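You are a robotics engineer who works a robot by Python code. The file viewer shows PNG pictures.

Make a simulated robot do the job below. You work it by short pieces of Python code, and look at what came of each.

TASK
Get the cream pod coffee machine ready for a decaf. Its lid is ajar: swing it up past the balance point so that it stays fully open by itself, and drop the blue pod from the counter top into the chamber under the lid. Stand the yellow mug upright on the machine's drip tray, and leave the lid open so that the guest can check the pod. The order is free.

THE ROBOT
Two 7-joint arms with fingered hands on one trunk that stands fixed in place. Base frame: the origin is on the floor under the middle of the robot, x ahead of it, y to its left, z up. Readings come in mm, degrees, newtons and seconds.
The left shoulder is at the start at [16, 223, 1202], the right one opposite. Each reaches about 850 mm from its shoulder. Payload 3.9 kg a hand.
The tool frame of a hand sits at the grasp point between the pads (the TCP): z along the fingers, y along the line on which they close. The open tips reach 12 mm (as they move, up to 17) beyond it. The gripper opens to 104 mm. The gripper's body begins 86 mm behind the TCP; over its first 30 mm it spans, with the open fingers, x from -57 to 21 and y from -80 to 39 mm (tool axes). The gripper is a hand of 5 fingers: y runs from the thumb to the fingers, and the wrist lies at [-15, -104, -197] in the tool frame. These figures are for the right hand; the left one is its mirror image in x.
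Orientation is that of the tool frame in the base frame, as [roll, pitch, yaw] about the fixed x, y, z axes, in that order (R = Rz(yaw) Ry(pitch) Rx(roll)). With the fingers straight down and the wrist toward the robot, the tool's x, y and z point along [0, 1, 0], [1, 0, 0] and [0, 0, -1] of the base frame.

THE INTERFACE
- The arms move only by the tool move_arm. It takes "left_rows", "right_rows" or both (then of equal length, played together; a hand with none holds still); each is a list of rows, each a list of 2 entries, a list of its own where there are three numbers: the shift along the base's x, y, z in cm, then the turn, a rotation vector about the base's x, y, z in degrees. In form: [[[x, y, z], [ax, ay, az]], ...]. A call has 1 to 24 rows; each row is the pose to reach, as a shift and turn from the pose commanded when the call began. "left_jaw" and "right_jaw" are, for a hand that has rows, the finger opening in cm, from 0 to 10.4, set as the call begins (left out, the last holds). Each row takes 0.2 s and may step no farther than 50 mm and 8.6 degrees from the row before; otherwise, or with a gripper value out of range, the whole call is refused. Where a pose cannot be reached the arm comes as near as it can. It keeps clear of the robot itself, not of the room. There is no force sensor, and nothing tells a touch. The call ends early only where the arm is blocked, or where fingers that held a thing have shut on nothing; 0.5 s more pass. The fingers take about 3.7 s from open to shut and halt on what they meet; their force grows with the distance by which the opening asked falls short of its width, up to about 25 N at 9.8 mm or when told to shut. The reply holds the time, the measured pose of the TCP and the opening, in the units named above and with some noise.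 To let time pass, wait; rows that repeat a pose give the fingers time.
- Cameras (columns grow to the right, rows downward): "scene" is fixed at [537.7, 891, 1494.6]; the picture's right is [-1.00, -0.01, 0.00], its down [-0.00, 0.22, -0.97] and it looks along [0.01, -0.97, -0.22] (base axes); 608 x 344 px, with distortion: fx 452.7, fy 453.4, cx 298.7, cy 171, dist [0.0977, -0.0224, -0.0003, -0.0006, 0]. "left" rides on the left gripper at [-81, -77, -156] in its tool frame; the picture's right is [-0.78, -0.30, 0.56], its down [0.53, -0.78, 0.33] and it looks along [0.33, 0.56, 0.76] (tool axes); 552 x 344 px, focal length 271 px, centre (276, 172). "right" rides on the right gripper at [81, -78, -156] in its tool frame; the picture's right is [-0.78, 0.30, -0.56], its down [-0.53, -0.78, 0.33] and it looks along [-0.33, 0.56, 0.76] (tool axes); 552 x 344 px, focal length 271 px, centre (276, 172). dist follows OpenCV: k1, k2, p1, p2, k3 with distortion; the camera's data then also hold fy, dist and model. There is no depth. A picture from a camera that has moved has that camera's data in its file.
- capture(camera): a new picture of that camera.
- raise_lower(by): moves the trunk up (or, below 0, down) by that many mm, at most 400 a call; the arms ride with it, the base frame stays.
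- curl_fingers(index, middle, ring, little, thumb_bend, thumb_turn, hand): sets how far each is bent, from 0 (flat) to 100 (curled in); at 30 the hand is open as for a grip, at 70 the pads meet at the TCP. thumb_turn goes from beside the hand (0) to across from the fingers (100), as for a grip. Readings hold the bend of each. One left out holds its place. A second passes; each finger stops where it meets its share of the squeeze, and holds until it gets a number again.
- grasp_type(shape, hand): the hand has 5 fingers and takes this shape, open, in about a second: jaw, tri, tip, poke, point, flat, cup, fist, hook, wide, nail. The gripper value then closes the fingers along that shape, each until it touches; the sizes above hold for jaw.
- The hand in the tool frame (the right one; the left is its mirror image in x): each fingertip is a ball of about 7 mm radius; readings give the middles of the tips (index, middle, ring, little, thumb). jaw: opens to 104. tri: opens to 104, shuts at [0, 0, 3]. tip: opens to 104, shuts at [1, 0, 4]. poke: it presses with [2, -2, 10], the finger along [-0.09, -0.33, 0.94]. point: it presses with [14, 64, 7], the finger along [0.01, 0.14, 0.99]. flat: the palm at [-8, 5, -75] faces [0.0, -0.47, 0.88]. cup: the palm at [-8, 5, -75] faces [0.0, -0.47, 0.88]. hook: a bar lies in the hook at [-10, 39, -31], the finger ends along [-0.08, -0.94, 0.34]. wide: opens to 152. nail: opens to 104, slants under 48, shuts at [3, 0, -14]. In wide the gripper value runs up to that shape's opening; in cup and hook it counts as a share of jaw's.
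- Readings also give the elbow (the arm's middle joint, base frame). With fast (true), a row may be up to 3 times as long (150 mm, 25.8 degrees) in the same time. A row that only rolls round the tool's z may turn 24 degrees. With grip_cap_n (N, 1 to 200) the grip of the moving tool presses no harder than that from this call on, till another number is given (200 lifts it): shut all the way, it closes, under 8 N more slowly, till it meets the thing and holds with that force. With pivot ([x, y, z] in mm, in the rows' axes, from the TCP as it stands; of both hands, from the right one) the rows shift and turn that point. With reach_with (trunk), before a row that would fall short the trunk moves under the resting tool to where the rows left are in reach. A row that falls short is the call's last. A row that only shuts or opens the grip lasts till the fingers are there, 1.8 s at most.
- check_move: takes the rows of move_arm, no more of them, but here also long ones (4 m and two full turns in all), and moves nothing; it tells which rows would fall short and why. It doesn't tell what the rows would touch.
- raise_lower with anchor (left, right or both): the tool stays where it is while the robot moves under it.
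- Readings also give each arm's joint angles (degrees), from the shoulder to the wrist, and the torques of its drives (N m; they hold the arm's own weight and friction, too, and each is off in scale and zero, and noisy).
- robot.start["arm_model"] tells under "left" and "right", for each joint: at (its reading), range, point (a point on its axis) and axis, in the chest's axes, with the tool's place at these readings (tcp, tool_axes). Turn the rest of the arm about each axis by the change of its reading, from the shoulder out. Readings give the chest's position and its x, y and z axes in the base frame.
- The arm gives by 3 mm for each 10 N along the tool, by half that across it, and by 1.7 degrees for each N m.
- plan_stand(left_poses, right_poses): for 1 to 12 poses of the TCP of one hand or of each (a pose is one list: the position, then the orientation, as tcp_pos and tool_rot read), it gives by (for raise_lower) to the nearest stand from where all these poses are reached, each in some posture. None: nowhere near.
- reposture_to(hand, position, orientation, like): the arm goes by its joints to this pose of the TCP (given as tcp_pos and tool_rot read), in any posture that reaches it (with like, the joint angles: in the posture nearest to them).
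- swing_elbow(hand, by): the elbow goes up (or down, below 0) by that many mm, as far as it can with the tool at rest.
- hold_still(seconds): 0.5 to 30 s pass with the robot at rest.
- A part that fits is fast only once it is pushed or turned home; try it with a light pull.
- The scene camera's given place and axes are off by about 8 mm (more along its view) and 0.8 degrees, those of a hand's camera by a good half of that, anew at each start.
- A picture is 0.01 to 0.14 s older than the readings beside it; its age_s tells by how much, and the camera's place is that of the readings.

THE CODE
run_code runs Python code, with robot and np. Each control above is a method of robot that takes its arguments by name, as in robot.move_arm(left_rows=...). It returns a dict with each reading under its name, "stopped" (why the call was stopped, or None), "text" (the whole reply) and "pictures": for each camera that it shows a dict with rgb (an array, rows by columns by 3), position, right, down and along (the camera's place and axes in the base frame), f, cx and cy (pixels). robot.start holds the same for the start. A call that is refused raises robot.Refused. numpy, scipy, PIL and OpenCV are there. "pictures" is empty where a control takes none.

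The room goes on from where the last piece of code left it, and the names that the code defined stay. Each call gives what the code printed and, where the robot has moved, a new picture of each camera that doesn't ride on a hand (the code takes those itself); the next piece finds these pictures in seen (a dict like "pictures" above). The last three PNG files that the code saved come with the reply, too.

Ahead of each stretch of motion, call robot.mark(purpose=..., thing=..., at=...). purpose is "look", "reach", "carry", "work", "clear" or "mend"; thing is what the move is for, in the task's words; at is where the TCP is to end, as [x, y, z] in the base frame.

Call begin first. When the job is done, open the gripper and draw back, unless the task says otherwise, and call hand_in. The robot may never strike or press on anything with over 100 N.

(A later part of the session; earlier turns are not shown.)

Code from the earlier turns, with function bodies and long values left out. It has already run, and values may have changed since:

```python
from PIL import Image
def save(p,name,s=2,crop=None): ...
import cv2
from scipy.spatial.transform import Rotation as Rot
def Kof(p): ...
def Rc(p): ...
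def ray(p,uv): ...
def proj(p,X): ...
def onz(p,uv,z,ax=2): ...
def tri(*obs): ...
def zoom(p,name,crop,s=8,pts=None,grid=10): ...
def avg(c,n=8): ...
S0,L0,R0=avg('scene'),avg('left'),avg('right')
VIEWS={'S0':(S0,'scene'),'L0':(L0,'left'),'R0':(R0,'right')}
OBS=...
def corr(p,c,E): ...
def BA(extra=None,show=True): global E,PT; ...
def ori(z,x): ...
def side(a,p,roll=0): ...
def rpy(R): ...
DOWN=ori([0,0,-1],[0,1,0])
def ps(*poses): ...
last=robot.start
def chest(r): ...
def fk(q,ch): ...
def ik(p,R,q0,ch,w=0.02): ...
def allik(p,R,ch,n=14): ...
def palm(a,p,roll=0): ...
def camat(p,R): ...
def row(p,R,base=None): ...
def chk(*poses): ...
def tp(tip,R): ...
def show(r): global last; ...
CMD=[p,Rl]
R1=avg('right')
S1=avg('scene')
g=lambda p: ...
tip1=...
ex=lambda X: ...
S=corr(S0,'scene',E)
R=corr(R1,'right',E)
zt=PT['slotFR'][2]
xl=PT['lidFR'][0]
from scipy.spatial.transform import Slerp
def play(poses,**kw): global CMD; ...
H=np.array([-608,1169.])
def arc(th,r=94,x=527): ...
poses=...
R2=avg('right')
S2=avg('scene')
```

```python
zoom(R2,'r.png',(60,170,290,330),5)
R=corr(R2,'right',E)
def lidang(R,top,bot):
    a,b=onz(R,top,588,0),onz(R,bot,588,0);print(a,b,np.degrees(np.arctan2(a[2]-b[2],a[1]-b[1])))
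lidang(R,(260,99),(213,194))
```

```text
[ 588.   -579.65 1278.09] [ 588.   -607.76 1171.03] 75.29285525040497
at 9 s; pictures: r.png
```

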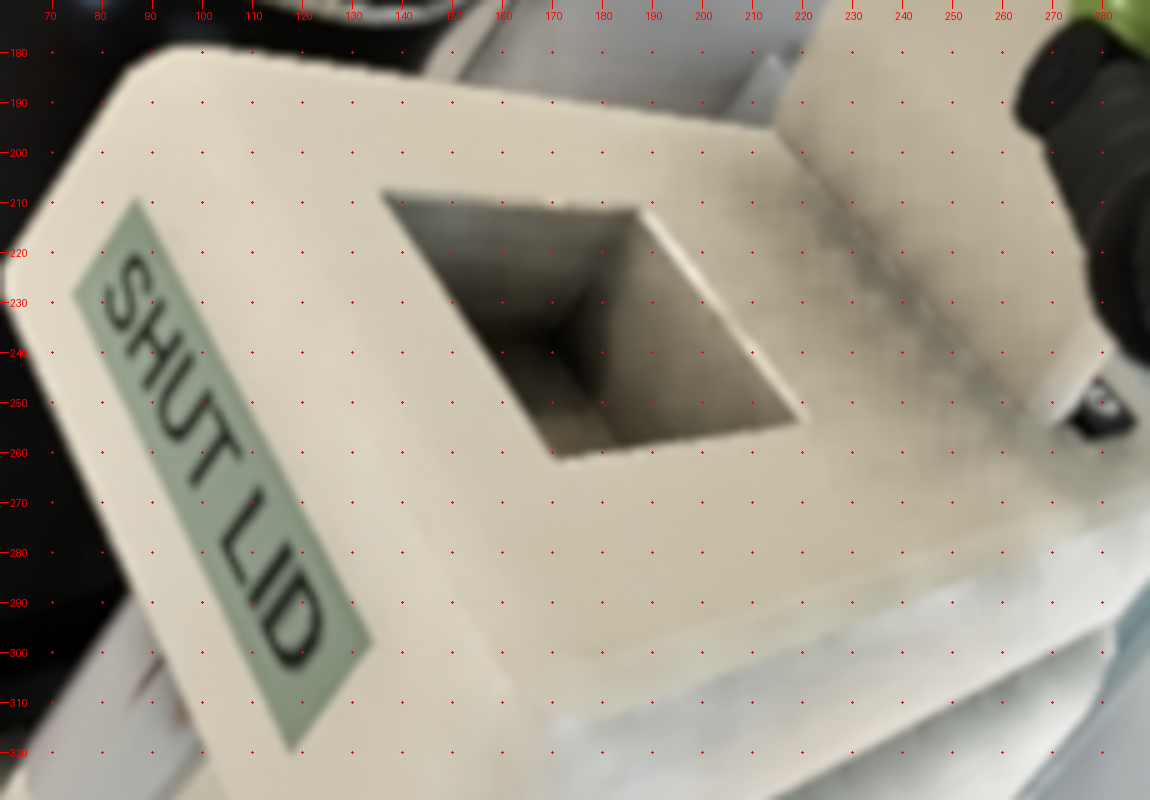

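```python
poses=[arc(t,x=536) for t in [81,86,90,93,96]]
robot.mark(purpose='work',thing='lid of the coffee machine',at=poses[-1][0].round().tolist())
play(poses)
R3=avg('right');S3=avg('scene')
save(R3,'r.png',2);zoom(S3,'s.png',(280,90,460,230),6)
VIEWS['R2']=(R2,'right')
for k,uv in {'chFL':(135.5,207.3),'chFR':(170.7,261.7),'dispTL':(86.8,208.7),'dispBR':(117.7,320.3),'dispTR':(134.2,297.7),'dispBL':(73.8,228.2)}.items(): OBS[k]['R2']=uv
OBS['chBL']={'R2':(188,211),'R1':(222.5,177.5),'S0':(303,173)}
OBS['chBR']={'R2':(220.7,253.7),'R1':(234,199),'S0':(318.3,173)}
BA(ex)
```

```text
err [-0.41 -0.1   0.07] [0.14 0.28 0.2 ]
{'stopped': None, 'time_s': 10.4, 'right_tcp_pos': [494.2, -583.3, 1219.4], 'right_tool_rot': [135.3, 0.1, 45.2], 'right_finger_gap': 96.0, 'right_shape': 'point', 'right_bend': [29.0, 100.0, 100.0, 100.0, 99.0, 87.0], 'right_fingertips': [[14.3, 61.9, -1.5], [-10.3, -6.9, -56.5], [-25.6, -9.7, -62.1], [-37.2, -9.0, -67.6], [17.6, 31.1, -27.0]], 'right_joint angles': [66.9, 84.4, -47.9, 110.3, 18.3, -74.2, 68.9], 'right_joint torques': [8.07, 6.9, 6.48, 0.55, -1.15, 0.23, 0.11], 'right_elbow': [65.8, -549.0, 1197.7], "right joints allow a turn about the tool's z of": [60.0, -220.0], 'chest position': [-23.5, -2.2, 1202.3]}
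{'scene': array([-0.68, -2.34,  4.27,  0.28, -1.18, -0.35]), 'left': array([ 0.58,  0.98, -4.67,  0.14,  0.51, -0.22]), 'right': array([ 3.13,  0.27,  2.97,  0.25, -0.17,  0.26])}
sinkc [839.23 -71.14 918.76] [827.58 -67.56 921.58] {'S0': [-0.1, -0.1], 'L0': [-0.3, 0.3], 'R0': [0.1, 0.3]}
g1 [ 918.38 -170.71  919.26] [ 903.78 -166.16  923.31] {'S0': [-0.0, -0.2], 'L0': [0.0, 0.1], 'R0': [-0.0, -0.1]}
g2 [ 918.13 -226.04  919.25] [ 902.43 -220.52  924.06] {'S0': [-0.0, 0.0], 'L0': [0.1, 0.1], 'R0': [0.0, -0.2]}
g3 [ 917.91 -281.57  919.32] [ 901.23 -275.05  924.72] {'S0': [0.0, 0.1], 'L0': [0.2, 0.0], 'R0': [0.0, -0.2]}
g4 [ 918.03 -337.81  919.35] [ 900.29 -330.03  925.38] {'S0': [0.1, 0.2], 'L0': [-0.0, -0.0], 'R0': [0.2, -0.1]}
g5 [ 918.32 -394.4   919.31] [ 900.76 -387.71  923.95] {'S0': [-0.1, 0.0], 'L0': [0.3, -0.4], 'R0': [0.5, 0.1], 'R1': [-0.5, 0.1]}
g6 [ 918.08 -449.79  919.24] [ 899.62 -441.8   924.53] {'S0': [-0.0, 0.1], 'L0': [0.2, -0.2], 'R0': [0.5, 0.3], 'R1': [-0.5, -0.1]}
podtop [ 757.82 -157.99  941.98] [ 746.11 -153.08  944.12] {'S0': [0.3, 0.1], 'L0': [-0.6, 0.2], 'R0': [0.7, 0.1]}
mugrim [ 474.66 -211.39 1001.65] [ 466.73 -205.59  998.72] {'S0': [0.4, -0.0], 'L0': [-0.3, 0.1], 'R0': [0.5, 0.1]}
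orange [ 481.64 -305.37  935.71] [ 496.99 -308.84  887.45] {'L0': [0.1, 0.7], 'R0': [0.7, -0.5]}
baseFL [ 606.77 -447.9   916.6 ] [ 595.15 -440.97  918.01] {'S0': [-0.5, -0.5], 'L0': [-0.2, -0.7], 'R0': [-0.3, -0.0], 'R1': [-0.1, 0.7]}
baseFR [ 487.36 -447.89  916.  ] [ 470.36 -445.7   911.61] {'S0': [-0.3, -0.2], 'R0': [-0.2, 0.2]}
chFL [ 570.94 -515.48 1161.53] [ 551.6  -503.92 1166.5 ] {'S0': [-0.3, 0.2], 'R0': [-0.2, -0.7], 'R1': [-0.3, -0.1], 'R2': [0.4, 0.2]}
chFR [ 518.44 -514.21 1162.  ] [ 503.52 -503.32 1166.32] {'S0': [0.2, 0.3], 'R0': [-0.5, 0.6], 'R1': [-0.4, 0.2], 'R2': [0.2, -0.4]}
lidFR [ 500.32 -509.66 1228.48] [ 481.6  -497.38 1230.01] {'S0': [0.3, -0.2], 'R0': [1.0, 0.9], 'R1': [-0.6, -0.2]}
lidBR [ 502.66 -606.26 1171.24] [ 482.7  -593.15 1174.27] {'S0': [-0.3, -0.4], 'R0': [-0.5, -1.1], 'R1': [0.4, 0.4]}
dispTL [ 581.68 -491.43 1149.23] [ 562.47 -480.81 1153.56] {'S0': [0.1, -0.2], 'R0': [1.0, -0.7], 'R1': [-0.1, -0.3], 'R2': [-0.0, 0.4]}
dispBR [ 507.81 -490.53 1132.75] [ 494.35 -481.87 1136.84] {'S0': [-0.2, -0.1], 'R0': [-1.1, 1.1], 'R1': [-0.4, 0.0], 'R2': [0.2, -0.2]}
cornerC [360.5   -0.95 916.1 ] [370.55  18.36 851.63] {'L0': [0.6, -0.1], 'R0': [-0.2, -0.5]}
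dispTR [ 507.58 -490.31 1150.24] [ 488.88 -474.95 1154.69] {'S0': [-0.1, -0.2], 'R1': [-0.3, 0.1], 'R2': [0.1, -0.0]}
dispBL [ 581.85 -491.23 1132.25] [ 558.94 -476.61 1137.65] {'S0': [-0.0, 0.1], 'R1': [-0.1, -0.1], 'R2': [0.1, 0.0]}
slotFR [ 510.47 -462.55  942.86] [ 495.55 -457.42  943.84] {'S0': [-0.1, -0.2], 'R0': [0.3, -0.1], 'R1': [-0.1, 0.1]}
slotBR [ 509.03 -532.27  944.56] [ 493.75 -525.75  946.84] {'S0': [0.5, 0.3], 'R0': [0.4, -0.1], 'R1': [-0.1, -0.1]}
slotFL [ 587.98 -463.19  941.86] [ 566.35 -453.94  943.96] {'S0': [-0.1, -0.1], 'R1': [-0.0, 0.1]}
slotBL [ 586.44 -534.05  943.45] [ 563.44 -521.36  947.38] {'S0': [0.1, 0.2], 'R1': [0.0, -0.1]}
lidFL [ 588.08 -516.23 1226.24] [ 557.74 -497.76 1225.31] {'S0': [0.0, 0.2], 'R1': [0.0, -0.1]}
tip1 [ 434.87 -499.97 1261.25] [ 406.93 -471.08 1259.94] {'S0': [0.1, -0.1], 'R1': [0.0, 0.1]}
chBL [ 571.43 -568.73 1160.72] [ 544.49 -542.59 1167.58] {'R2': [0.5, 0.1], 'R1': [-0.5, -0.2], 'S0': [-0.4, 0.5]}
chBR [ 518.53 -564.89 1161.95] [ 497.33 -540.02 1168.14] {'R2': [-0.0, -0.1], 'R1': [0.1, -0.0], 'S0': [0.4, 0.5]}
at 10 s; pictures: scene, r.png, s.png
```

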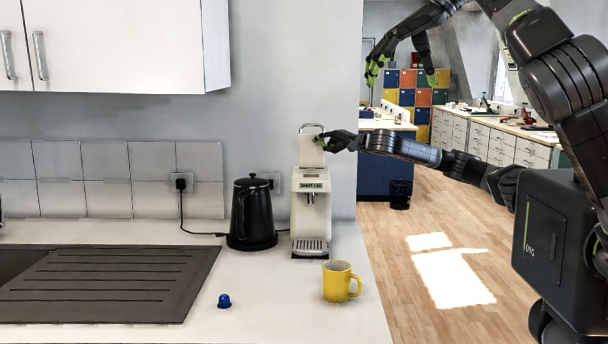

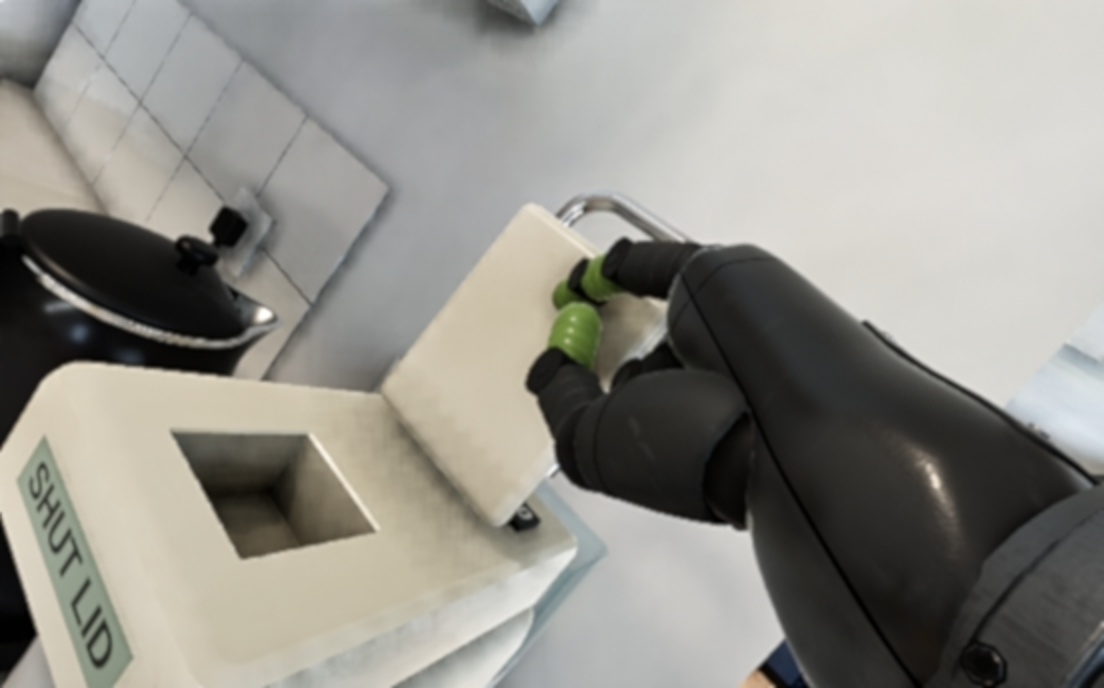

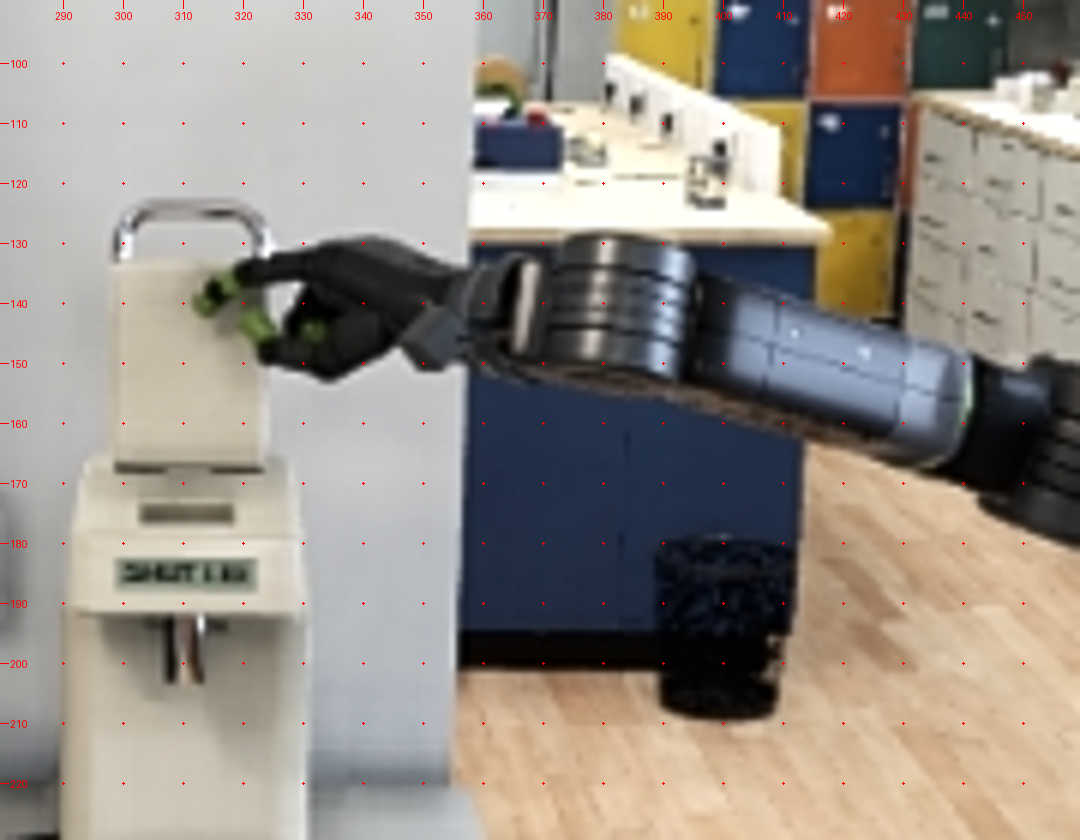

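```python
R=corr(R3,'right',E)
lidang(R,(261,104),(192,190))
lidang(corr(R2,'right',E),(260,99),(213,194))
print(onz(R,(136.5,247),571.4,0))
zoom(R3,'r.png',(170,80,350,270),5)
```

```text
[ 588.   -619.58 1280.97] [ 588.   -610.74 1178.32] 94.92062386986522
[ 588.   -579.39 1278.01] [ 588.   -607.46 1171.93] 75.17576042411497
[ 571.4  -573.82 1126.53]
at 10 s; pictures: r.png
```

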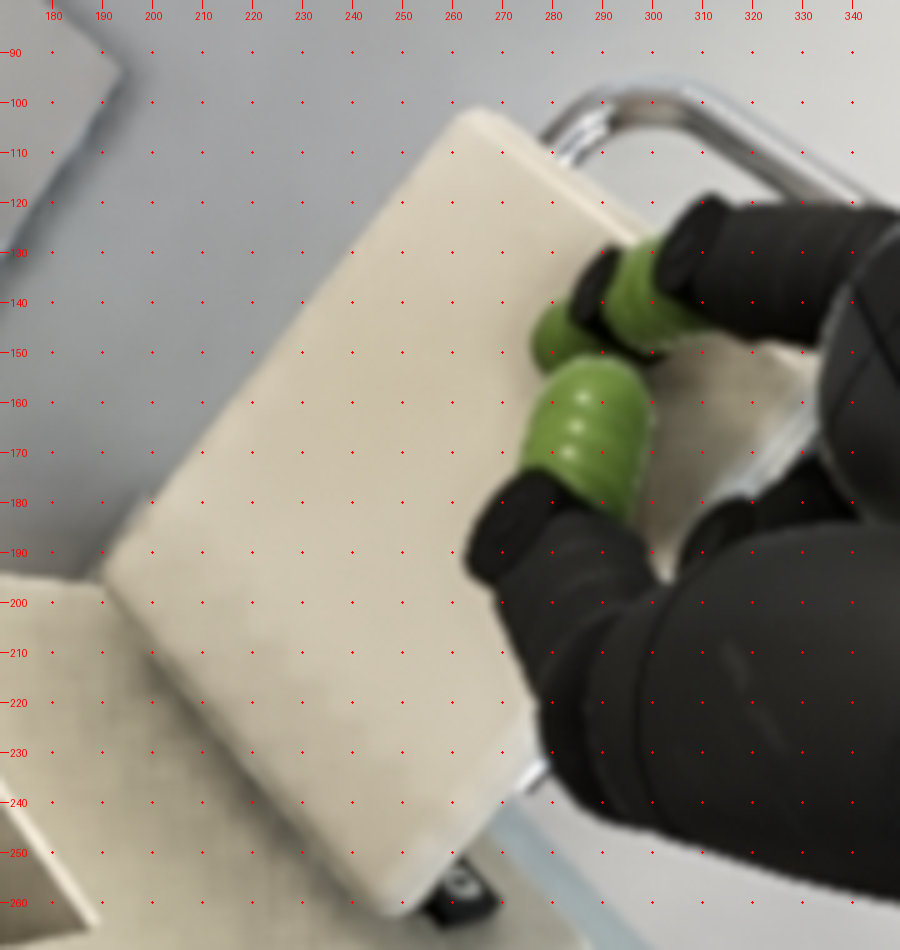

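```python
r=robot.capture(camera='right');print(r.keys())
for Rv,pose in [(R1,tp((435,-500,1260),palm(25,48))),(R2,arc(76,x=536)),(R3,arc(96,x=536))]:
    c=camat(*pose);print(Rv['position']-c['position'],Rot.from_matrix(Rc(Rv).T@Rc(c)).as_rotvec(degrees=True))
for Sx in [S1,S2,S3]: print(cv2.phaseCorrelate(g(S0)[170:210,285:337],g(Sx)[170:210,285:337]))
a=Image.fromarray(R2['rgb']).crop((250,90,350,190)).resize((600,600),Image.BICUBIC);b=Image.fromarray(R3['rgb']).crop((250,90,350,190)).resize((600,600),Image.BICUBIC);c=Image.fromarray(R1['rgb']).crop((250,90,350,190)).resize((600,600),Image.BICUBIC)
im=Image.new('RGB',(1800,600));im.paste(c,(0,0));im.paste(a,(600,0));im.paste(b,(1200,0));im.save('r.png')
```

```text
dict_keys(['stopped', 'text', 'taken', 'pictures'])
[ 1.88 -0.31  1.08] [-0.03 -0.16  0.01]
[ 2.41 -0.22  1.9 ] [ 0.02  0.3  -0.13]
[ 1.02 -1.67  1.21] [0.07 0.35 0.18]
((0.05695514400182233, 0.0030367369790234022), 0.8566557184413627)
((-0.014790233084848836, -0.20549697871809158), 0.8508443355560302)
((-0.014785745556476826, -0.22509251839069222), 0.8487335542837778)
at 10 s; pictures: r.png
```

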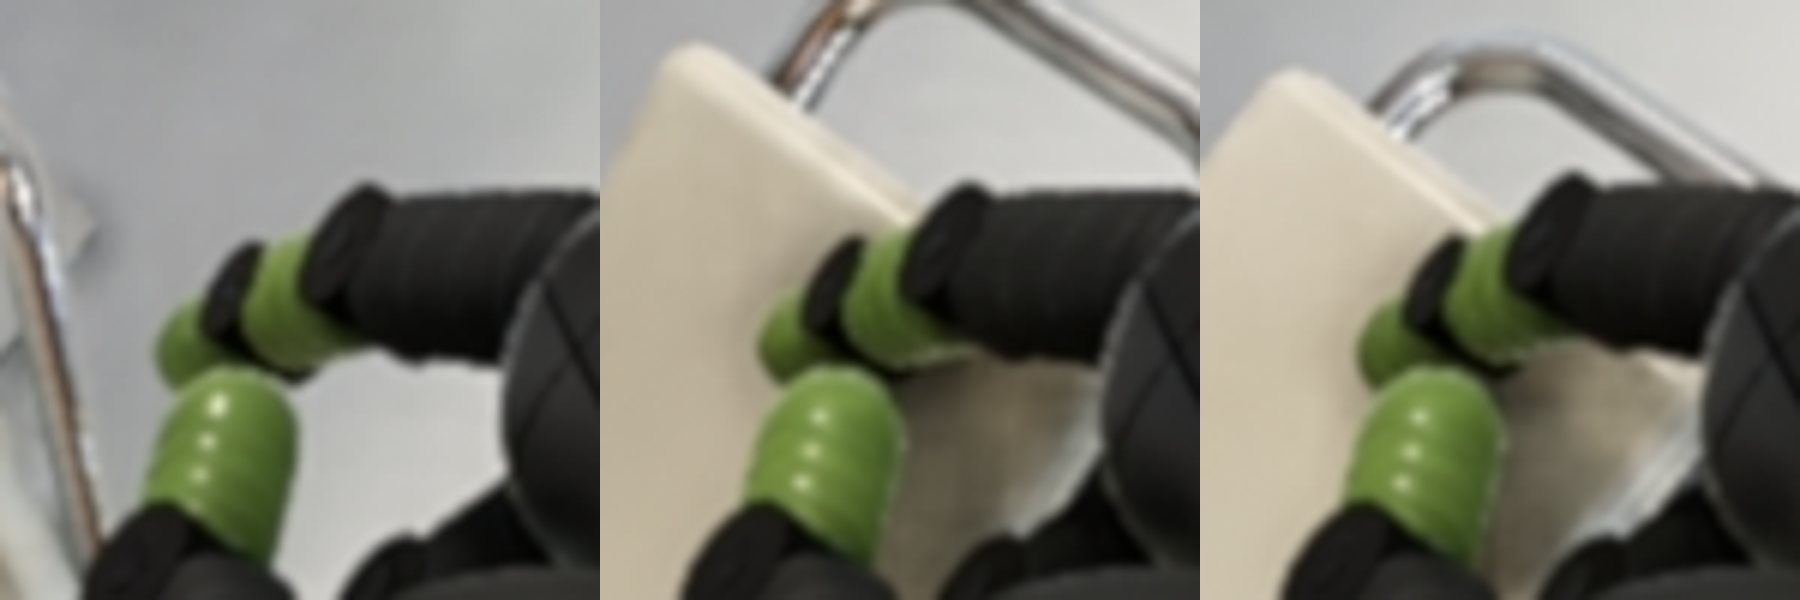

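```python
poses=[arc(t,x=536) for t in [97.3,98.5]]
robot.mark(purpose='work',thing='lid of the coffee machine',at=poses[-1][0].round().tolist())
play(poses)
R4=avg('right');S4=avg('scene')
zoom(R4,'r.png',(170,80,350,270),5)
```

```text
err [-0.11  2.14  0.02] [-0.07  0.07  0.3 ]
{'stopped': None, 'time_s': 11.2, 'right_tcp_pos': [494.5, -585.2, 1219.4], 'right_tool_rot': [135.0, 0.1, 45.3], 'right_finger_gap': 96.0, 'right_shape': 'point', 'right_bend': [30.0, 100.0, 100.0, 100.0, 99.0, 87.0], 'right_fingertips': [[13.8, 60.7, -0.1], [-10.3, -6.9, -56.5], [-25.6, -9.7, -62.1], [-37.2, -9.0, -67.6], [17.6, 31.1, -27.0]], 'right_joint angles': [66.7, 84.7, -47.9, 109.9, 18.2, -73.3, 69.0], 'right_joint torques': [7.77, 7.25, 6.53, -1.17, -1.38, -0.28, 0.11], 'right_elbow': [68.2, -549.0, 1194.8], "right joints allow a turn about the tool's z of": [60.0, -220.0], 'chest position': [-24.4, -0.7, 1202.8]}
at 11 s; pictures: scene, r.png
```

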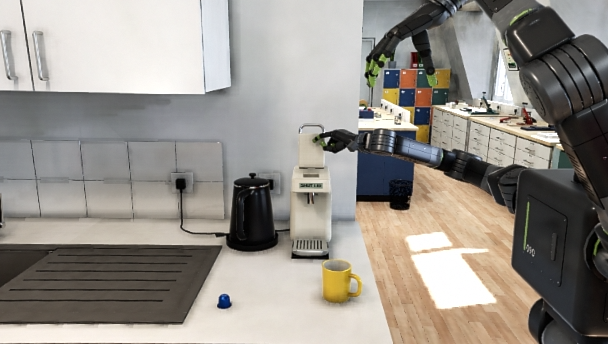

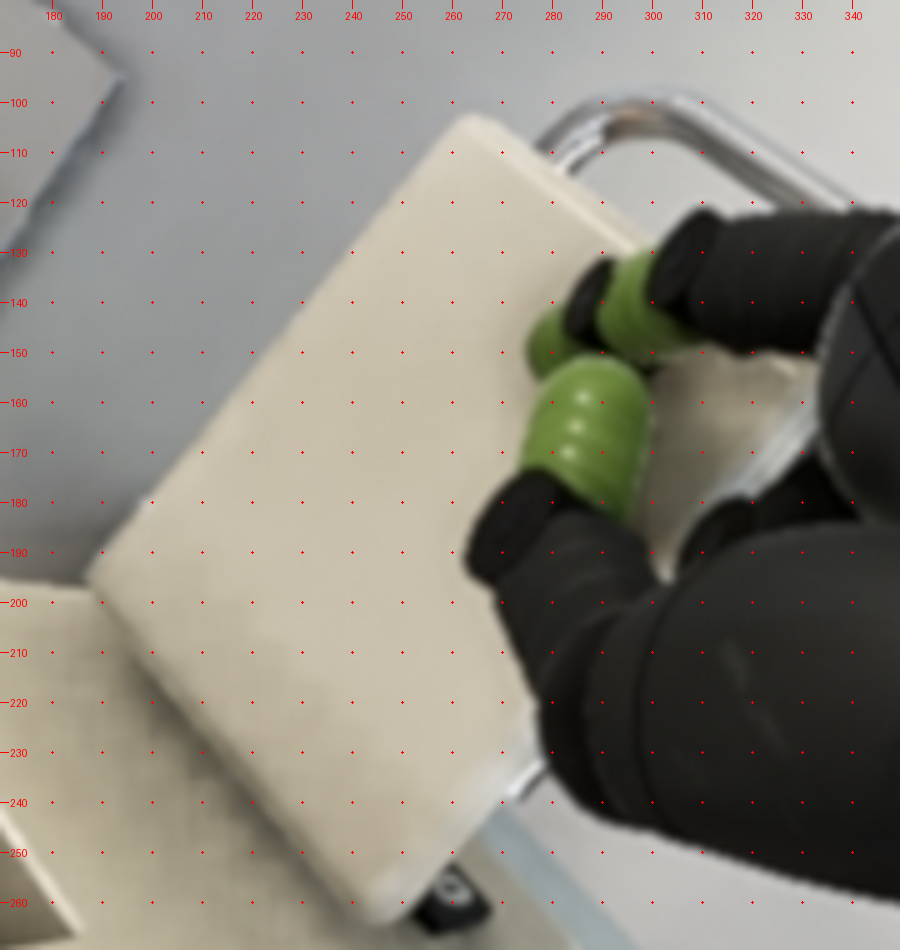

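```python
S=corr(S0,'scene',E);L=corr(L0,'left',E)
print(onz(S,(223.8,304.8),915.5),onz(L,(380.2,116.8),915.5))
for p in [90,85,80,75]:
    print(p,chk(tp((500,-480,1250),palm(35,50)),([720,-190,1020],palm(-3,70)),([759,-159,935],palm(-5,p))))
    print(ps(([759,-159,935],palm(-5,p))))
for x in [660,700,730,780,800,830,860,900]: print(x,ps(([x,-159,935],DOWN)))
print(ps(([759,-159,935],DOWN),([545,-541,1180],DOWN)))
print(ps(([759,-159,935],DOWN),([545,-541,1180],DOWN),([475,-211,985],side(25,20)),([548,-497,1015],side(60,20))))
print(ps(([545,-541,1180],DOWN),([475,-211,985],side(25,20)),([548,-497,1015],side(60,20))))
```

```text
[ 759.26 -156.39  915.5 ] [ 760.75 -158.41  915.5 ]
90 right hand would fall short: row 3 (row 3: the arm is stretched; short by 11.0 mm and 2.0 degrees; the last pose is in reach with the trunk moved by -50.0 mm; with reach_with the robot looks for a place from which the rows are in reach)
right fingertips at the last pose, as now bent (base frame): [[818.0, -140.0, 935.0], [753.0, -170.0, 992.0], [752.0, -185.0, 997.0], [753.0, -197.0, 1002.0], [788.0, -138.0, 962.0]]
by: -200.0
85 every row is in reach
right fingertips at the last pose, as now bent (base frame): [[818.0, -140.0, 940.0], [748.0, -170.0, 991.0], [747.0, -185.0, 996.0], [747.0, -197.0, 1001.0], [786.0, -139.0, 965.0]]
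by: -200.0
80 every row is in reach
right fingertips at the last pose, as now bent (base frame): [[818.0, -140.0, 946.0], [743.0, -170.0, 990.0], [742.0, -186.0, 994.0], [742.0, -198.0, 999.0], [783.0, -139.0, 967.0]]
by: -300.0
75 every row is in reach
right fingertips at the last pose, as now bent (base frame): [[816.0, -140.0, 951.0], [738.0, -171.0, 988.0], [736.0, -186.0, 993.0], [736.0, -198.0, 997.0], [780.0, -139.0, 969.0]]
by: -300.0
660 by: -200.0
700 by: -200.0
730 by: -200.0
780 by: None
800 by: None
830 by: None
860 by: None
900 by: None
by: None
by: None
by: -100.0
at 11 s; pictures: scene
```

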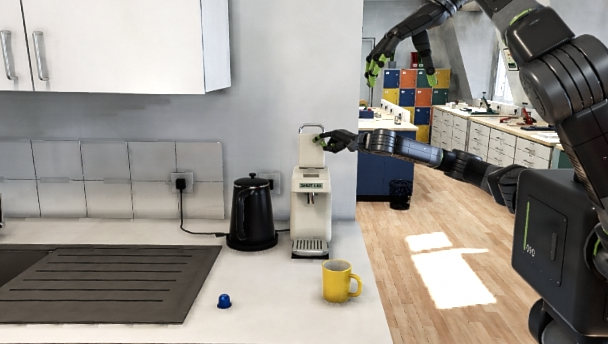

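```python
from scipy.interpolate import PchipInterpolator
def path(wps,step=38,ang=7,n=None,ease=0.45):
    P=np.array([CMD[0]]+[np.array(w[0],float) for w in wps]);Rs=[CMD[1]]+[w[1] for w in wps]
    d=[max(np.linalg.norm(P[i+1]-P[i])/step,np.degrees((Rs[i+1]*Rs[i].inv()).magnitude())/ang,1e-3) if len(wps[i])<3 else wps[i][2] for i in range(len(wps))]
    s=np.r_[0,np.cumsum(d)]
    f=PchipInterpolator(s,P);sl=Slerp(s,Rot.concatenate(Rs))
    n=n or int(np.ceil(s[-1]+1.5))
    w=np.ones(n)
    if n>4: w[[0,-1]]=ease;w[[1,-2]]=(1+ease)/2+.05
    t=np.minimum(np.cumsum(w)/w.sum()*s[-1],s[-1])
    out=[(f(x),sl(x)) for x in t]
    al=[CMD]+out
    print('rows',n,'max',max(np.linalg.norm(a[0]-b[0]) for a,b in zip(al,al[1:])).round(1),max(np.degrees((a[1]*b[1].inv()).magnitude()) for a,b in zip(al,al[1:])).round(1))
    return out
Rp=palm(3,84)
poses=path([((497,-530,1222),palm(42,46)),((545,-410,1200),palm(30,56)),((690,-230,1100),palm(10,76)),((748,-160,1025),Rp)])
print(chk(*poses));print(proj(camat(*poses[-1]),[759,-158,930]))
robot.mark(purpose='reach',thing='blue pod',at=[759,-158,936])
play(poses)
show(robot.grasp_type(shape='tri',hand='right'))
R5=avg('right');S5=avg('scene');L5=avg('left')
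save(R5,'r.png',2);save(L5,'l.png',2);zoom(S5,'s.png',(170,110,380,320),5)
```

```text
rows 17 max 37.5 4.3
every row is in reach
right fingertips at the last pose, as now bent (base frame): [[809.0, -149.0, 1031.0], [734.0, -169.0, 1081.0], [731.0, -184.0, 1086.0], [730.0, -196.0, 1091.0], [777.0, -143.0, 1055.0]]
[[218.84 238.74]]
err [ 1.2 -0.2  0.1] [-0.21 -0.09 -0.3 ]
{'stopped': None, 'time_s': 15.8, 'right_tcp_pos': [749.2, -160.2, 1025.1], 'right_tool_rot': [173.9, 0.2, 86.7], 'right_finger_gap': 96.0, 'right_shape': 'point', 'right_bend': [29.0, 100.0, 100.0, 100.0, 99.0, 87.0], 'right_fingertips': [[13.4, 63.4, -0.2], [-10.3, -6.9, -56.5], [-25.6, -9.7, -62.1], [-37.2, -9.0, -67.6], [17.6, 31.1, -27.0]], 'right_joint angles': [82.1, 10.5, -57.2, 39.1, 39.7, -62.9, 28.9], 'right_joint torques': [20.35, 0.33, 3.11, 4.12, -0.44, 0.75, 0.05], 'right_elbow': [340.6, -265.2, 1161.3], "right joints allow a turn about the tool's z of": [30.0, -30.0], 'chest position': [-21.7, -0.7, 1201.9]}
{'stopped': None, 'time_s': 16.7, 'right_tcp_pos': [749.2, -160.1, 1025.0], 'right_tool_rot': [174.0, 0.1, 86.7], 'right_finger_gap': 93.9, 'right_shape': 'tri', 'right_bend': [31.0, 36.0, 96.0, 97.0, 32.0, 96.0], 'right_fingertips': [[8.8, 58.0, 3.2], [-8.8, 52.2, 4.0], [-24.9, -6.9, -57.1], [-37.3, -9.5, -62.7], [0.2, -55.1, 3.5]], 'right_joint angles': [82.1, 10.5, -57.2, 39.0, 39.8, -62.8, 28.9], 'right_joint torques': [21.33, -0.08, 2.91, 4.33, -0.5, 0.7, 0.03], 'right_elbow': [340.6, -265.2, 1161.3], 'chest position': [-21.7, -0.7, 1201.9]}
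at 17 s; pictures: scene, r.png, l.png, s.png
```

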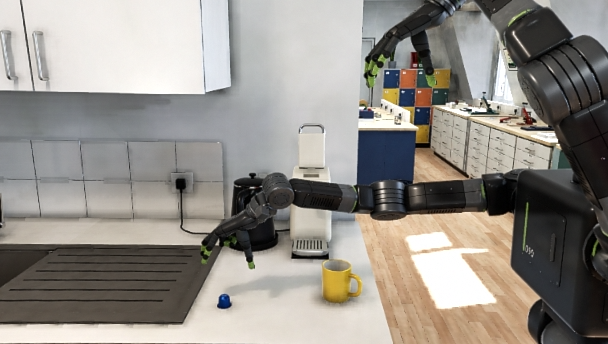

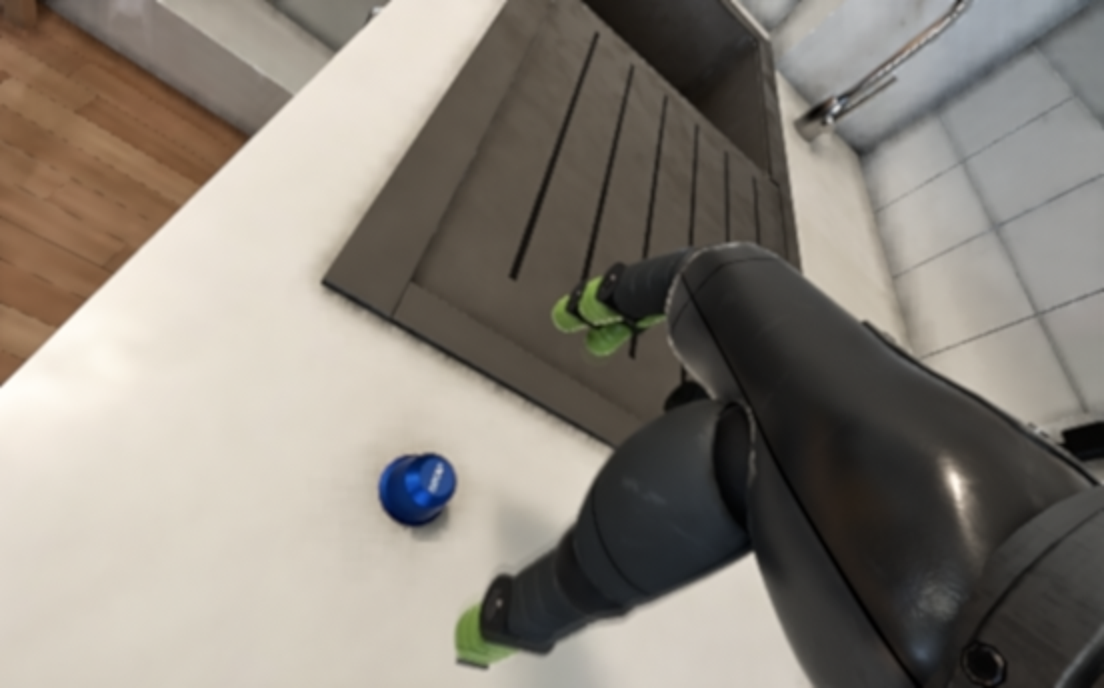

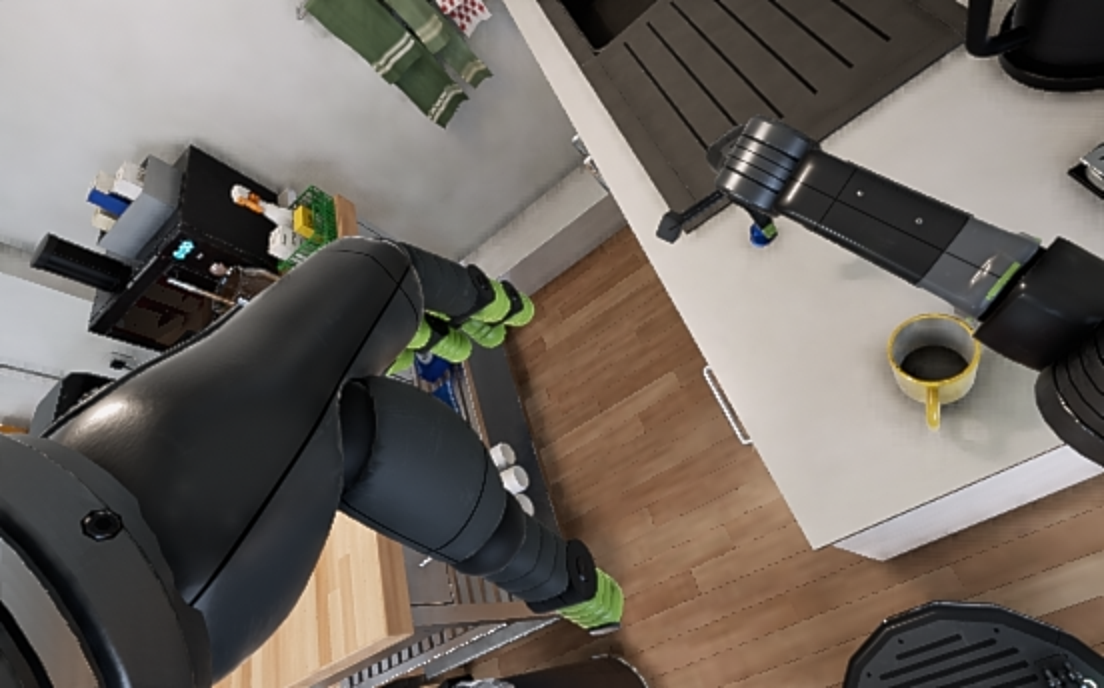

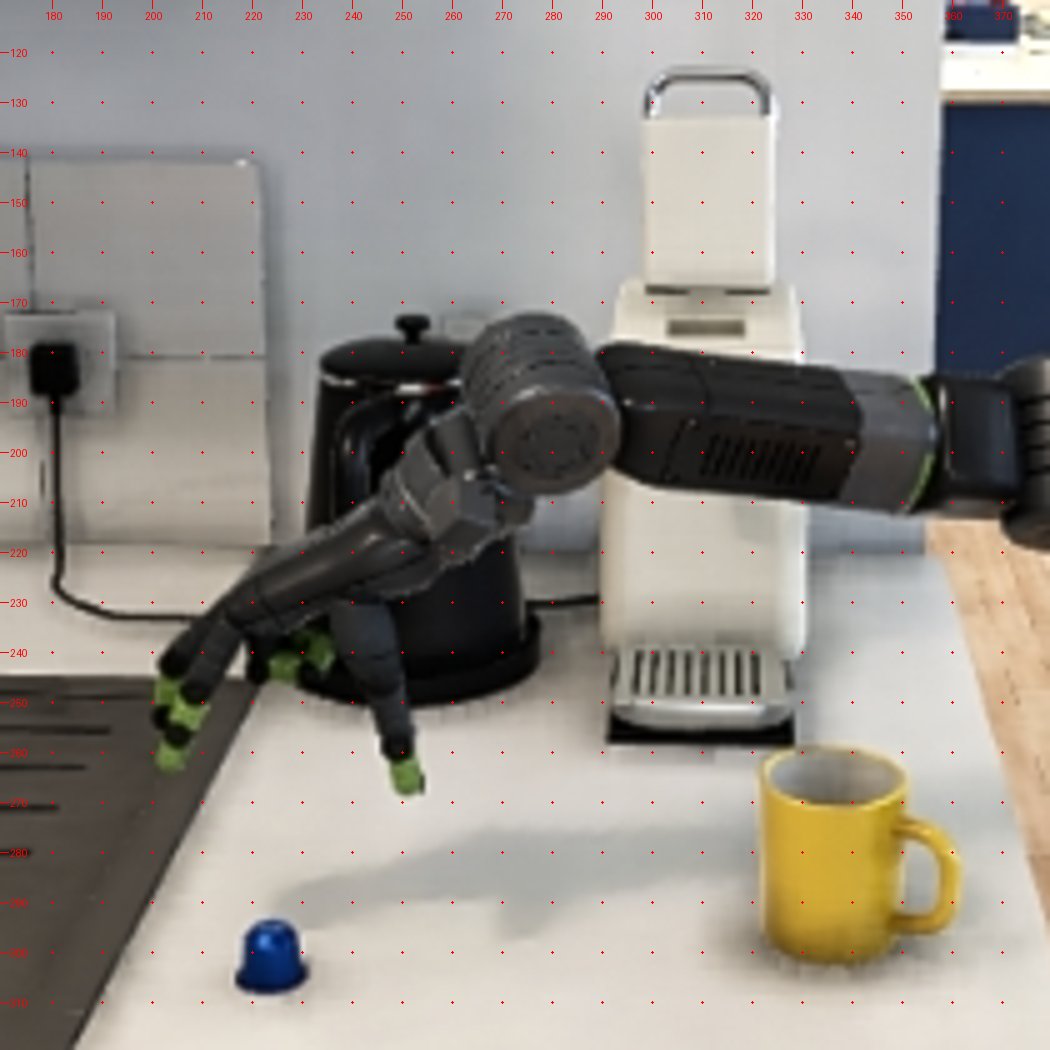

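```python
zoom(R5,'r.png',(150,125,330,275),7)
zoom(S5,'s.png',(190,240,270,315),12)
Rm=Rot.from_euler('xyz',last['right_tool_rot'],degrees=True)
T5=np.array(last['right_tcp_pos'])+Rm.apply(last['right_fingertips']);print(T5,proj(S,T5),proj(corr(R5,'right',E),T5))
```

```text
[[ 807.63 -154.65 1027.86]
 [ 800.94 -171.9  1026.49]
 [ 734.96 -184.12 1081.11]
 [ 731.08 -196.31 1086.43]
 [ 694.87 -156.78 1015.76]] [[202.79 262.91]
 [207.15 260.54]
 [233.77 238.29]
 [236.08 234.55]
 [248.69 267.53]] [[284.85 154.85]
 [298.94 172.45]
 [364.41 234.85]
 [387.87 248.12]
 [242.48 307.38]]
at 17 s; pictures: r.png, s.png
```

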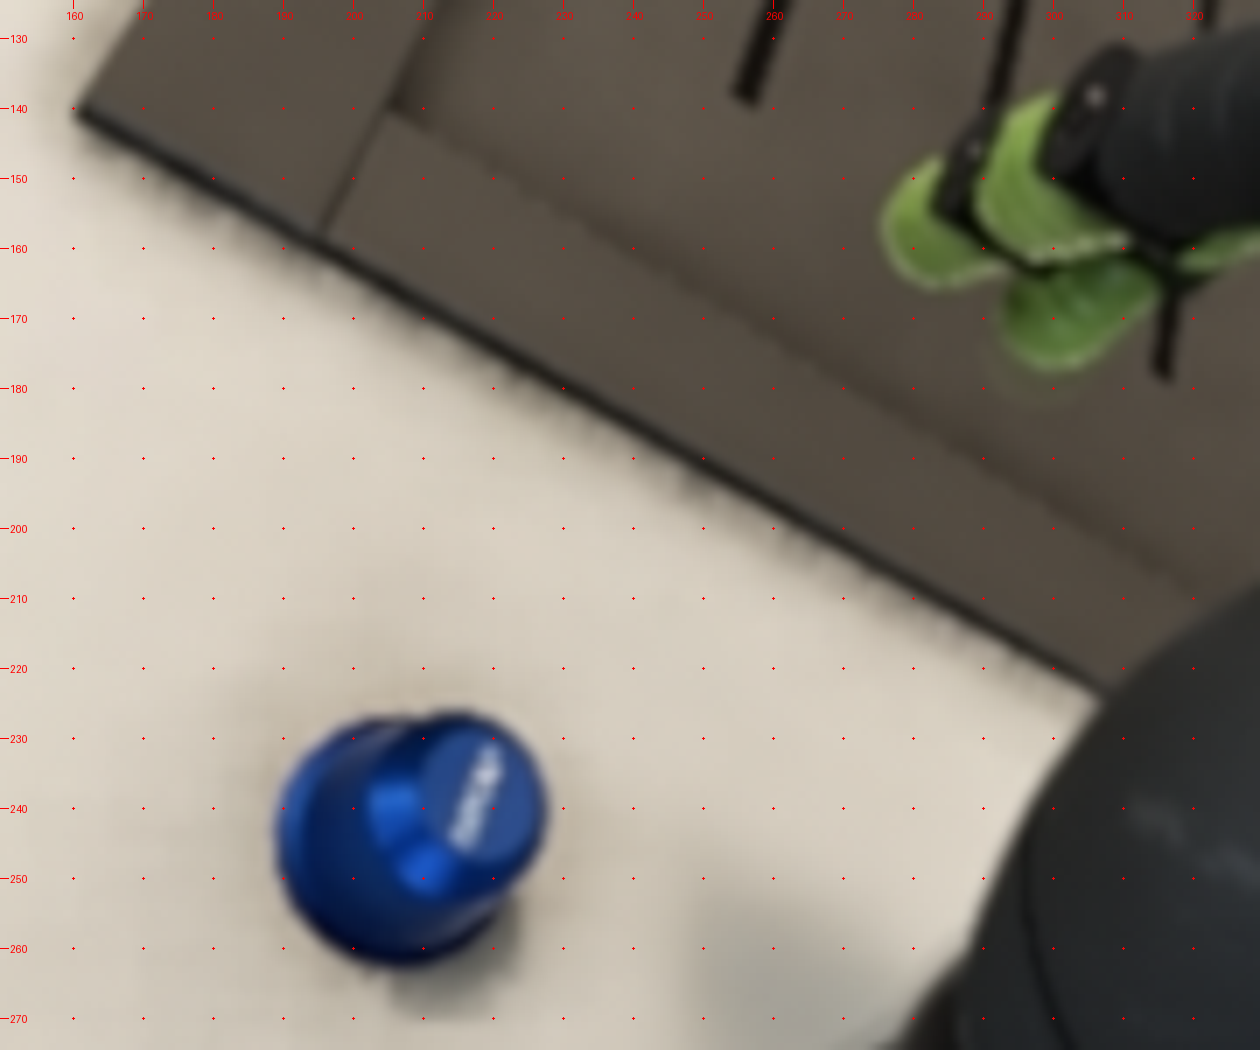

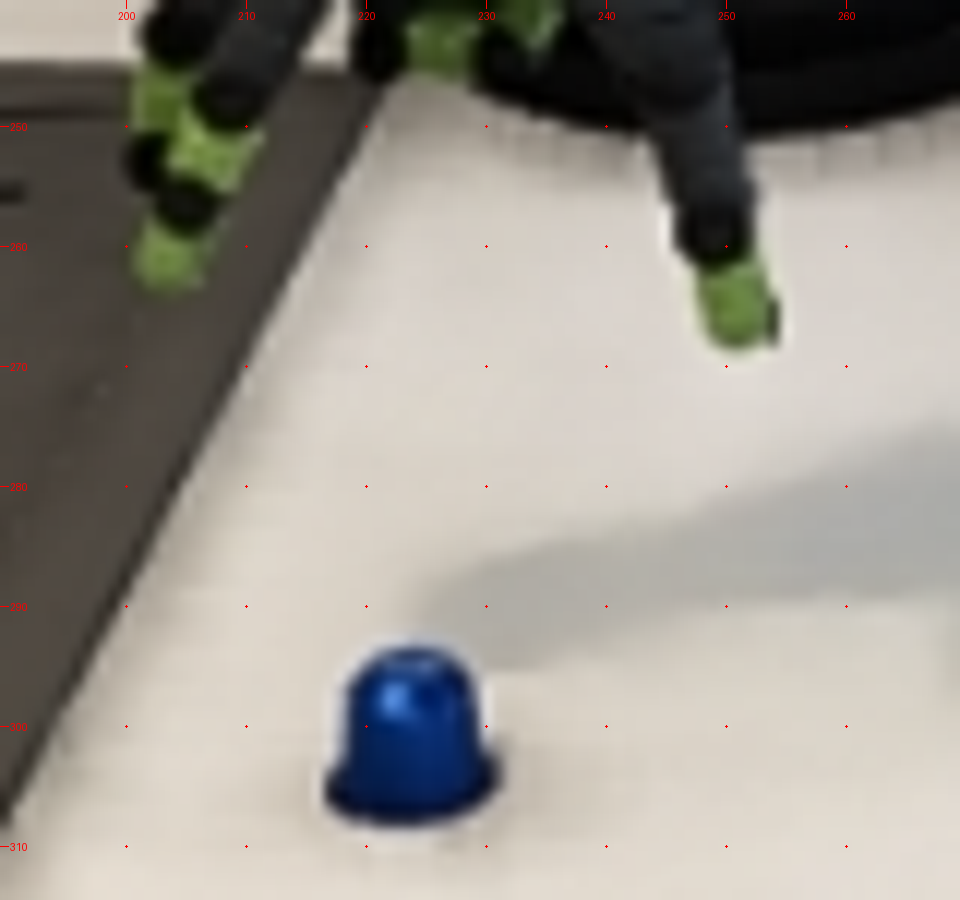

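```python
VIEWS['R5']=(R5,'right')
for k,uv in {'sinkc':(160.5,139.5),'g1':(255.5,139.3),'g3':(315.7,179),'podtop':(218.3,238.3)}.items(): OBS[k]['R5']=uv
OBS['podbase']={'S0':(223.8,304.6),'L0':(380.2,116.8),'R5':(206.3,244.7)}
OBS['tip5']={'S0':(203.5,260.9),'R5':(283.5,157.5)}
ex=lambda X:list((X['tip1']-tip1)/1.5)+list((X['tip5']-T5[0])/1.5)+list((X['podtop']-X['podbase'])[:2]/.5)+[(X['podbase'][2]-1-X['cornerC'][2])/2]
BA(ex)
```

```text
{'scene': array([-0.76, -0.88, -3.41,  0.31, -1.17, -0.66]), 'left': array([-0.17,  2.09, -6.41, -0.09,  0.44, -0.24]), 'right': array([ 4.25, -0.2 ,  0.36,  0.21, -0.37,  0.05])}
sinkc [838.58 -66.77 916.2 ] [828.34 -66.99 922.2 ] {'S0': [-0.3, -0.2], 'L0': [-0.5, 0.3], 'R0': [0.1, 0.0], 'R5': [0.0, 0.2]}
g1 [ 917.35 -166.61  915.95] [ 904.24 -164.92  923.49] {'S0': [0.1, -0.1], 'L0': [-0.0, 0.4], 'R0': [-0.2, -0.1], 'R5': [0.2, -0.1]}
g2 [ 917.7  -222.65  915.95] [ 902.43 -220.52  924.06] {'S0': [-0.0, 0.0], 'L0': [0.1, 0.1], 'R0': [0.0, -0.2]}
g3 [ 917.12 -278.29  915.91] [ 902.75 -273.77  924.03] {'S0': [0.1, 0.2], 'L0': [0.2, 0.2], 'R0': [-0.1, -0.1], 'R5': [0.2, -0.2]}
g4 [ 917.76 -334.85  916.07] [ 900.29 -330.03  925.38] {'S0': [0.1, 0.2], 'L0': [0.0, -0.0], 'R0': [0.1, -0.1]}
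g5 [ 918.18 -391.59  916.11] [ 900.76 -387.71  923.95] {'S0': [-0.2, 0.0], 'L0': [0.3, -0.4], 'R0': [0.5, 0.1], 'R1': [-0.5, 0.2]}
g6 [ 918.05 -447.23  916.04] [ 899.62 -441.8   924.53] {'S0': [-0.1, 0.1], 'L0': [0.2, -0.3], 'R0': [0.5, 0.3], 'R1': [-0.5, -0.0]}
podtop [ 757.82 -155.11  939.49] [ 748.42 -152.61  943.69] {'S0': [-0.0, -0.0], 'L0': [-0.7, -0.2], 'R0': [1.0, -0.1], 'R5': [-0.3, 0.1]}
mugrim [ 472.58 -209.41 1000.37] [ 466.73 -205.59  998.72] {'S0': [0.4, 0.0], 'L0': [-0.3, 0.1], 'R0': [0.5, 0.1]}
orange [ 479.94 -303.8   933.05] [ 496.99 -308.84  887.45] {'L0': [0.1, 0.7], 'R0': [0.7, -0.5]}
baseFL [ 605.73 -446.41  914.2 ] [ 595.15 -440.97  918.01] {'S0': [-0.6, -0.4], 'L0': [-0.1, -0.9], 'R0': [-0.3, -0.0], 'R1': [-0.1, 0.7]}
baseFR [ 485.66 -447.25  913.76] [ 470.36 -445.7   911.61] {'S0': [-0.4, 0.0], 'R0': [-0.2, 0.3]}
chFL [ 570.63 -514.39 1161.16] [ 551.6  -503.92 1166.5 ] {'S0': [-0.3, 0.1], 'R0': [-0.2, -0.8], 'R1': [-0.3, -0.1], 'R2': [0.4, 0.2]}
chFR [ 517.61 -513.21 1161.9 ] [ 503.52 -503.32 1166.32] {'S0': [0.3, 0.2], 'R0': [-0.5, 0.6], 'R1': [-0.4, 0.3], 'R2': [0.1, -0.4]}
lidFR [ 499.9  -508.76 1228.75] [ 481.6  -497.38 1230.01] {'S0': [0.4, -0.3], 'R0': [1.1, 0.8], 'R1': [-0.6, -0.1]}
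lidBR [ 502.1  -605.7  1171.27] [ 482.7  -593.15 1174.27] {'S0': [-0.3, -0.5], 'R0': [-0.4, -1.0], 'R1': [0.3, 0.5]}
dispTL [ 581.43 -490.14 1148.65] [ 562.47 -480.81 1153.56] {'S0': [0.0, -0.2], 'R0': [1.0, -0.8], 'R1': [-0.1, -0.3], 'R2': [0.0, 0.4]}
dispBR [ 506.65 -489.28 1132.51] [ 494.35 -481.87 1136.84] {'S0': [-0.1, -0.1], 'R0': [-1.2, 1.1], 'R1': [-0.5, 0.1], 'R2': [0.2, -0.3]}
cornerC [357.23   2.02 913.44] [370.55  18.36 851.63] {'L0': [0.5, -0.1], 'R0': [-0.2, -0.5]}
dispTR [ 506.53 -489.12 1150.09] [ 488.88 -474.95 1154.69] {'S0': [0.0, -0.2], 'R1': [-0.4, 0.2], 'R2': [0.1, -0.1]}
dispBL [ 581.49 -489.89 1131.55] [ 558.94 -476.61 1137.65] {'S0': [-0.0, 0.1], 'R1': [-0.2, -0.0], 'R2': [0.1, -0.0]}
slotFR [ 508.72 -461.35  941.46] [ 495.55 -457.42  943.84] {'S0': [-0.1, -0.2], 'R0': [0.2, -0.1], 'R1': [-0.1, 0.1]}
slotBR [ 507.43 -531.43  943.27] [ 493.75 -525.75  946.84] {'S0': [0.4, 0.3], 'R0': [0.4, -0.0], 'R1': [-0.1, -0.1]}
slotFL [ 586.57 -461.74  940.22] [ 566.35 -453.94  943.96] {'S0': [-0.1, -0.1], 'R1': [-0.0, 0.1]}
slotBL [ 585.15 -532.95  941.92] [ 563.44 -521.36  947.38] {'S0': [0.1, 0.1], 'R1': [0.0, -0.1]}
lidFL [ 588.24 -515.11 1226.13] [ 557.74 -497.76 1225.31] {'S0': [0.0, 0.1], 'R1': [0.0, -0.0]}
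tip1 [ 434.79 -499.81 1261.86] [ 406.93 -471.08 1259.94] {'S0': [-0.0, -0.2], 'R1': [-0.0, 0.2]}
chBL [ 571.13 -567.93 1160.41] [ 544.49 -542.59 1167.58] {'R2': [0.4, 0.1], 'R1': [-0.5, -0.2], 'S0': [-0.4, 0.4]}
chBR [ 517.71 -564.07 1161.96] [ 497.33 -540.02 1168.14] {'R2': [-0.1, -0.1], 'R1': [0.1, 0.0], 'S0': [0.5, 0.4]}
podbase [ 757.9  -154.96  913.18] [ 747.74 -147.88  921.44] {'S0': [0.2, -0.3], 'L0': [0.2, 0.4], 'R5': [0.2, -0.0]}
tip5 [ 806.04 -154.74 1027.34] [ 784.38 -142.76 1036.7 ] {'S0': [0.1, 0.7], 'R5': [0.2, -0.2]}
at 17 s; pictures: none, as the robot has not moved
```

```python
poses=path([((756,-155.5,975),Rp),((756.5,-155,935.5),Rp)],n=10,ease=.35)
print(chk(*poses))
robot.mark(purpose='reach',thing='blue pod',at=[757,-155,936])
play(poses,right_jaw=4.6)
R6=avg('right');S6=avg('scene')
save(R6,'r.png',2);zoom(S6,'s.png',(190,250,270,325),12)
```

```text
rows 10 max 11.2 0.0
every row is in reach
right fingertips at the last pose, as now bent (base frame): [[815.0, -149.0, 939.0], [815.0, -167.0, 938.0], [742.0, -179.0, 989.0], [740.0, -190.0, 996.0], [697.0, -152.0, 927.0]]
err [ 0.5  0.5 -0.1] [-0.1   0.01  0.2 ]
{'stopped': None, 'time_s': 19.7, 'right_tcp_pos': [757.0, -154.5, 935.4], 'right_tool_rot': [174.0, 0.1, 87.2], 'right_finger_gap': 46.5, 'right_shape': 'tri', 'right_bend': [52.0, 52.0, 95.0, 96.0, 52.0, 100.0], 'right_fingertips': [[9.3, 31.0, 4.3], [-9.0, 30.3, 3.6], [-25.2, -7.2, -55.4], [-36.7, -7.4, -61.5], [-0.2, -30.7, 3.7]], 'right_joint angles': [76.7, 5.5, -57.0, 27.4, 37.7, -50.8, 26.5], 'right_joint torques': [21.64, -0.41, 2.18, 4.57, -0.34, 0.83, 0.02], 'right_elbow': [337.0, -236.4, 1131.4], "right joints allow a turn about the tool's z of": [20.0, -20.0], 'chest position': [-21.7, -0.6, 1201.9]}
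at 20 s; pictures: scene, r.png, s.png
```

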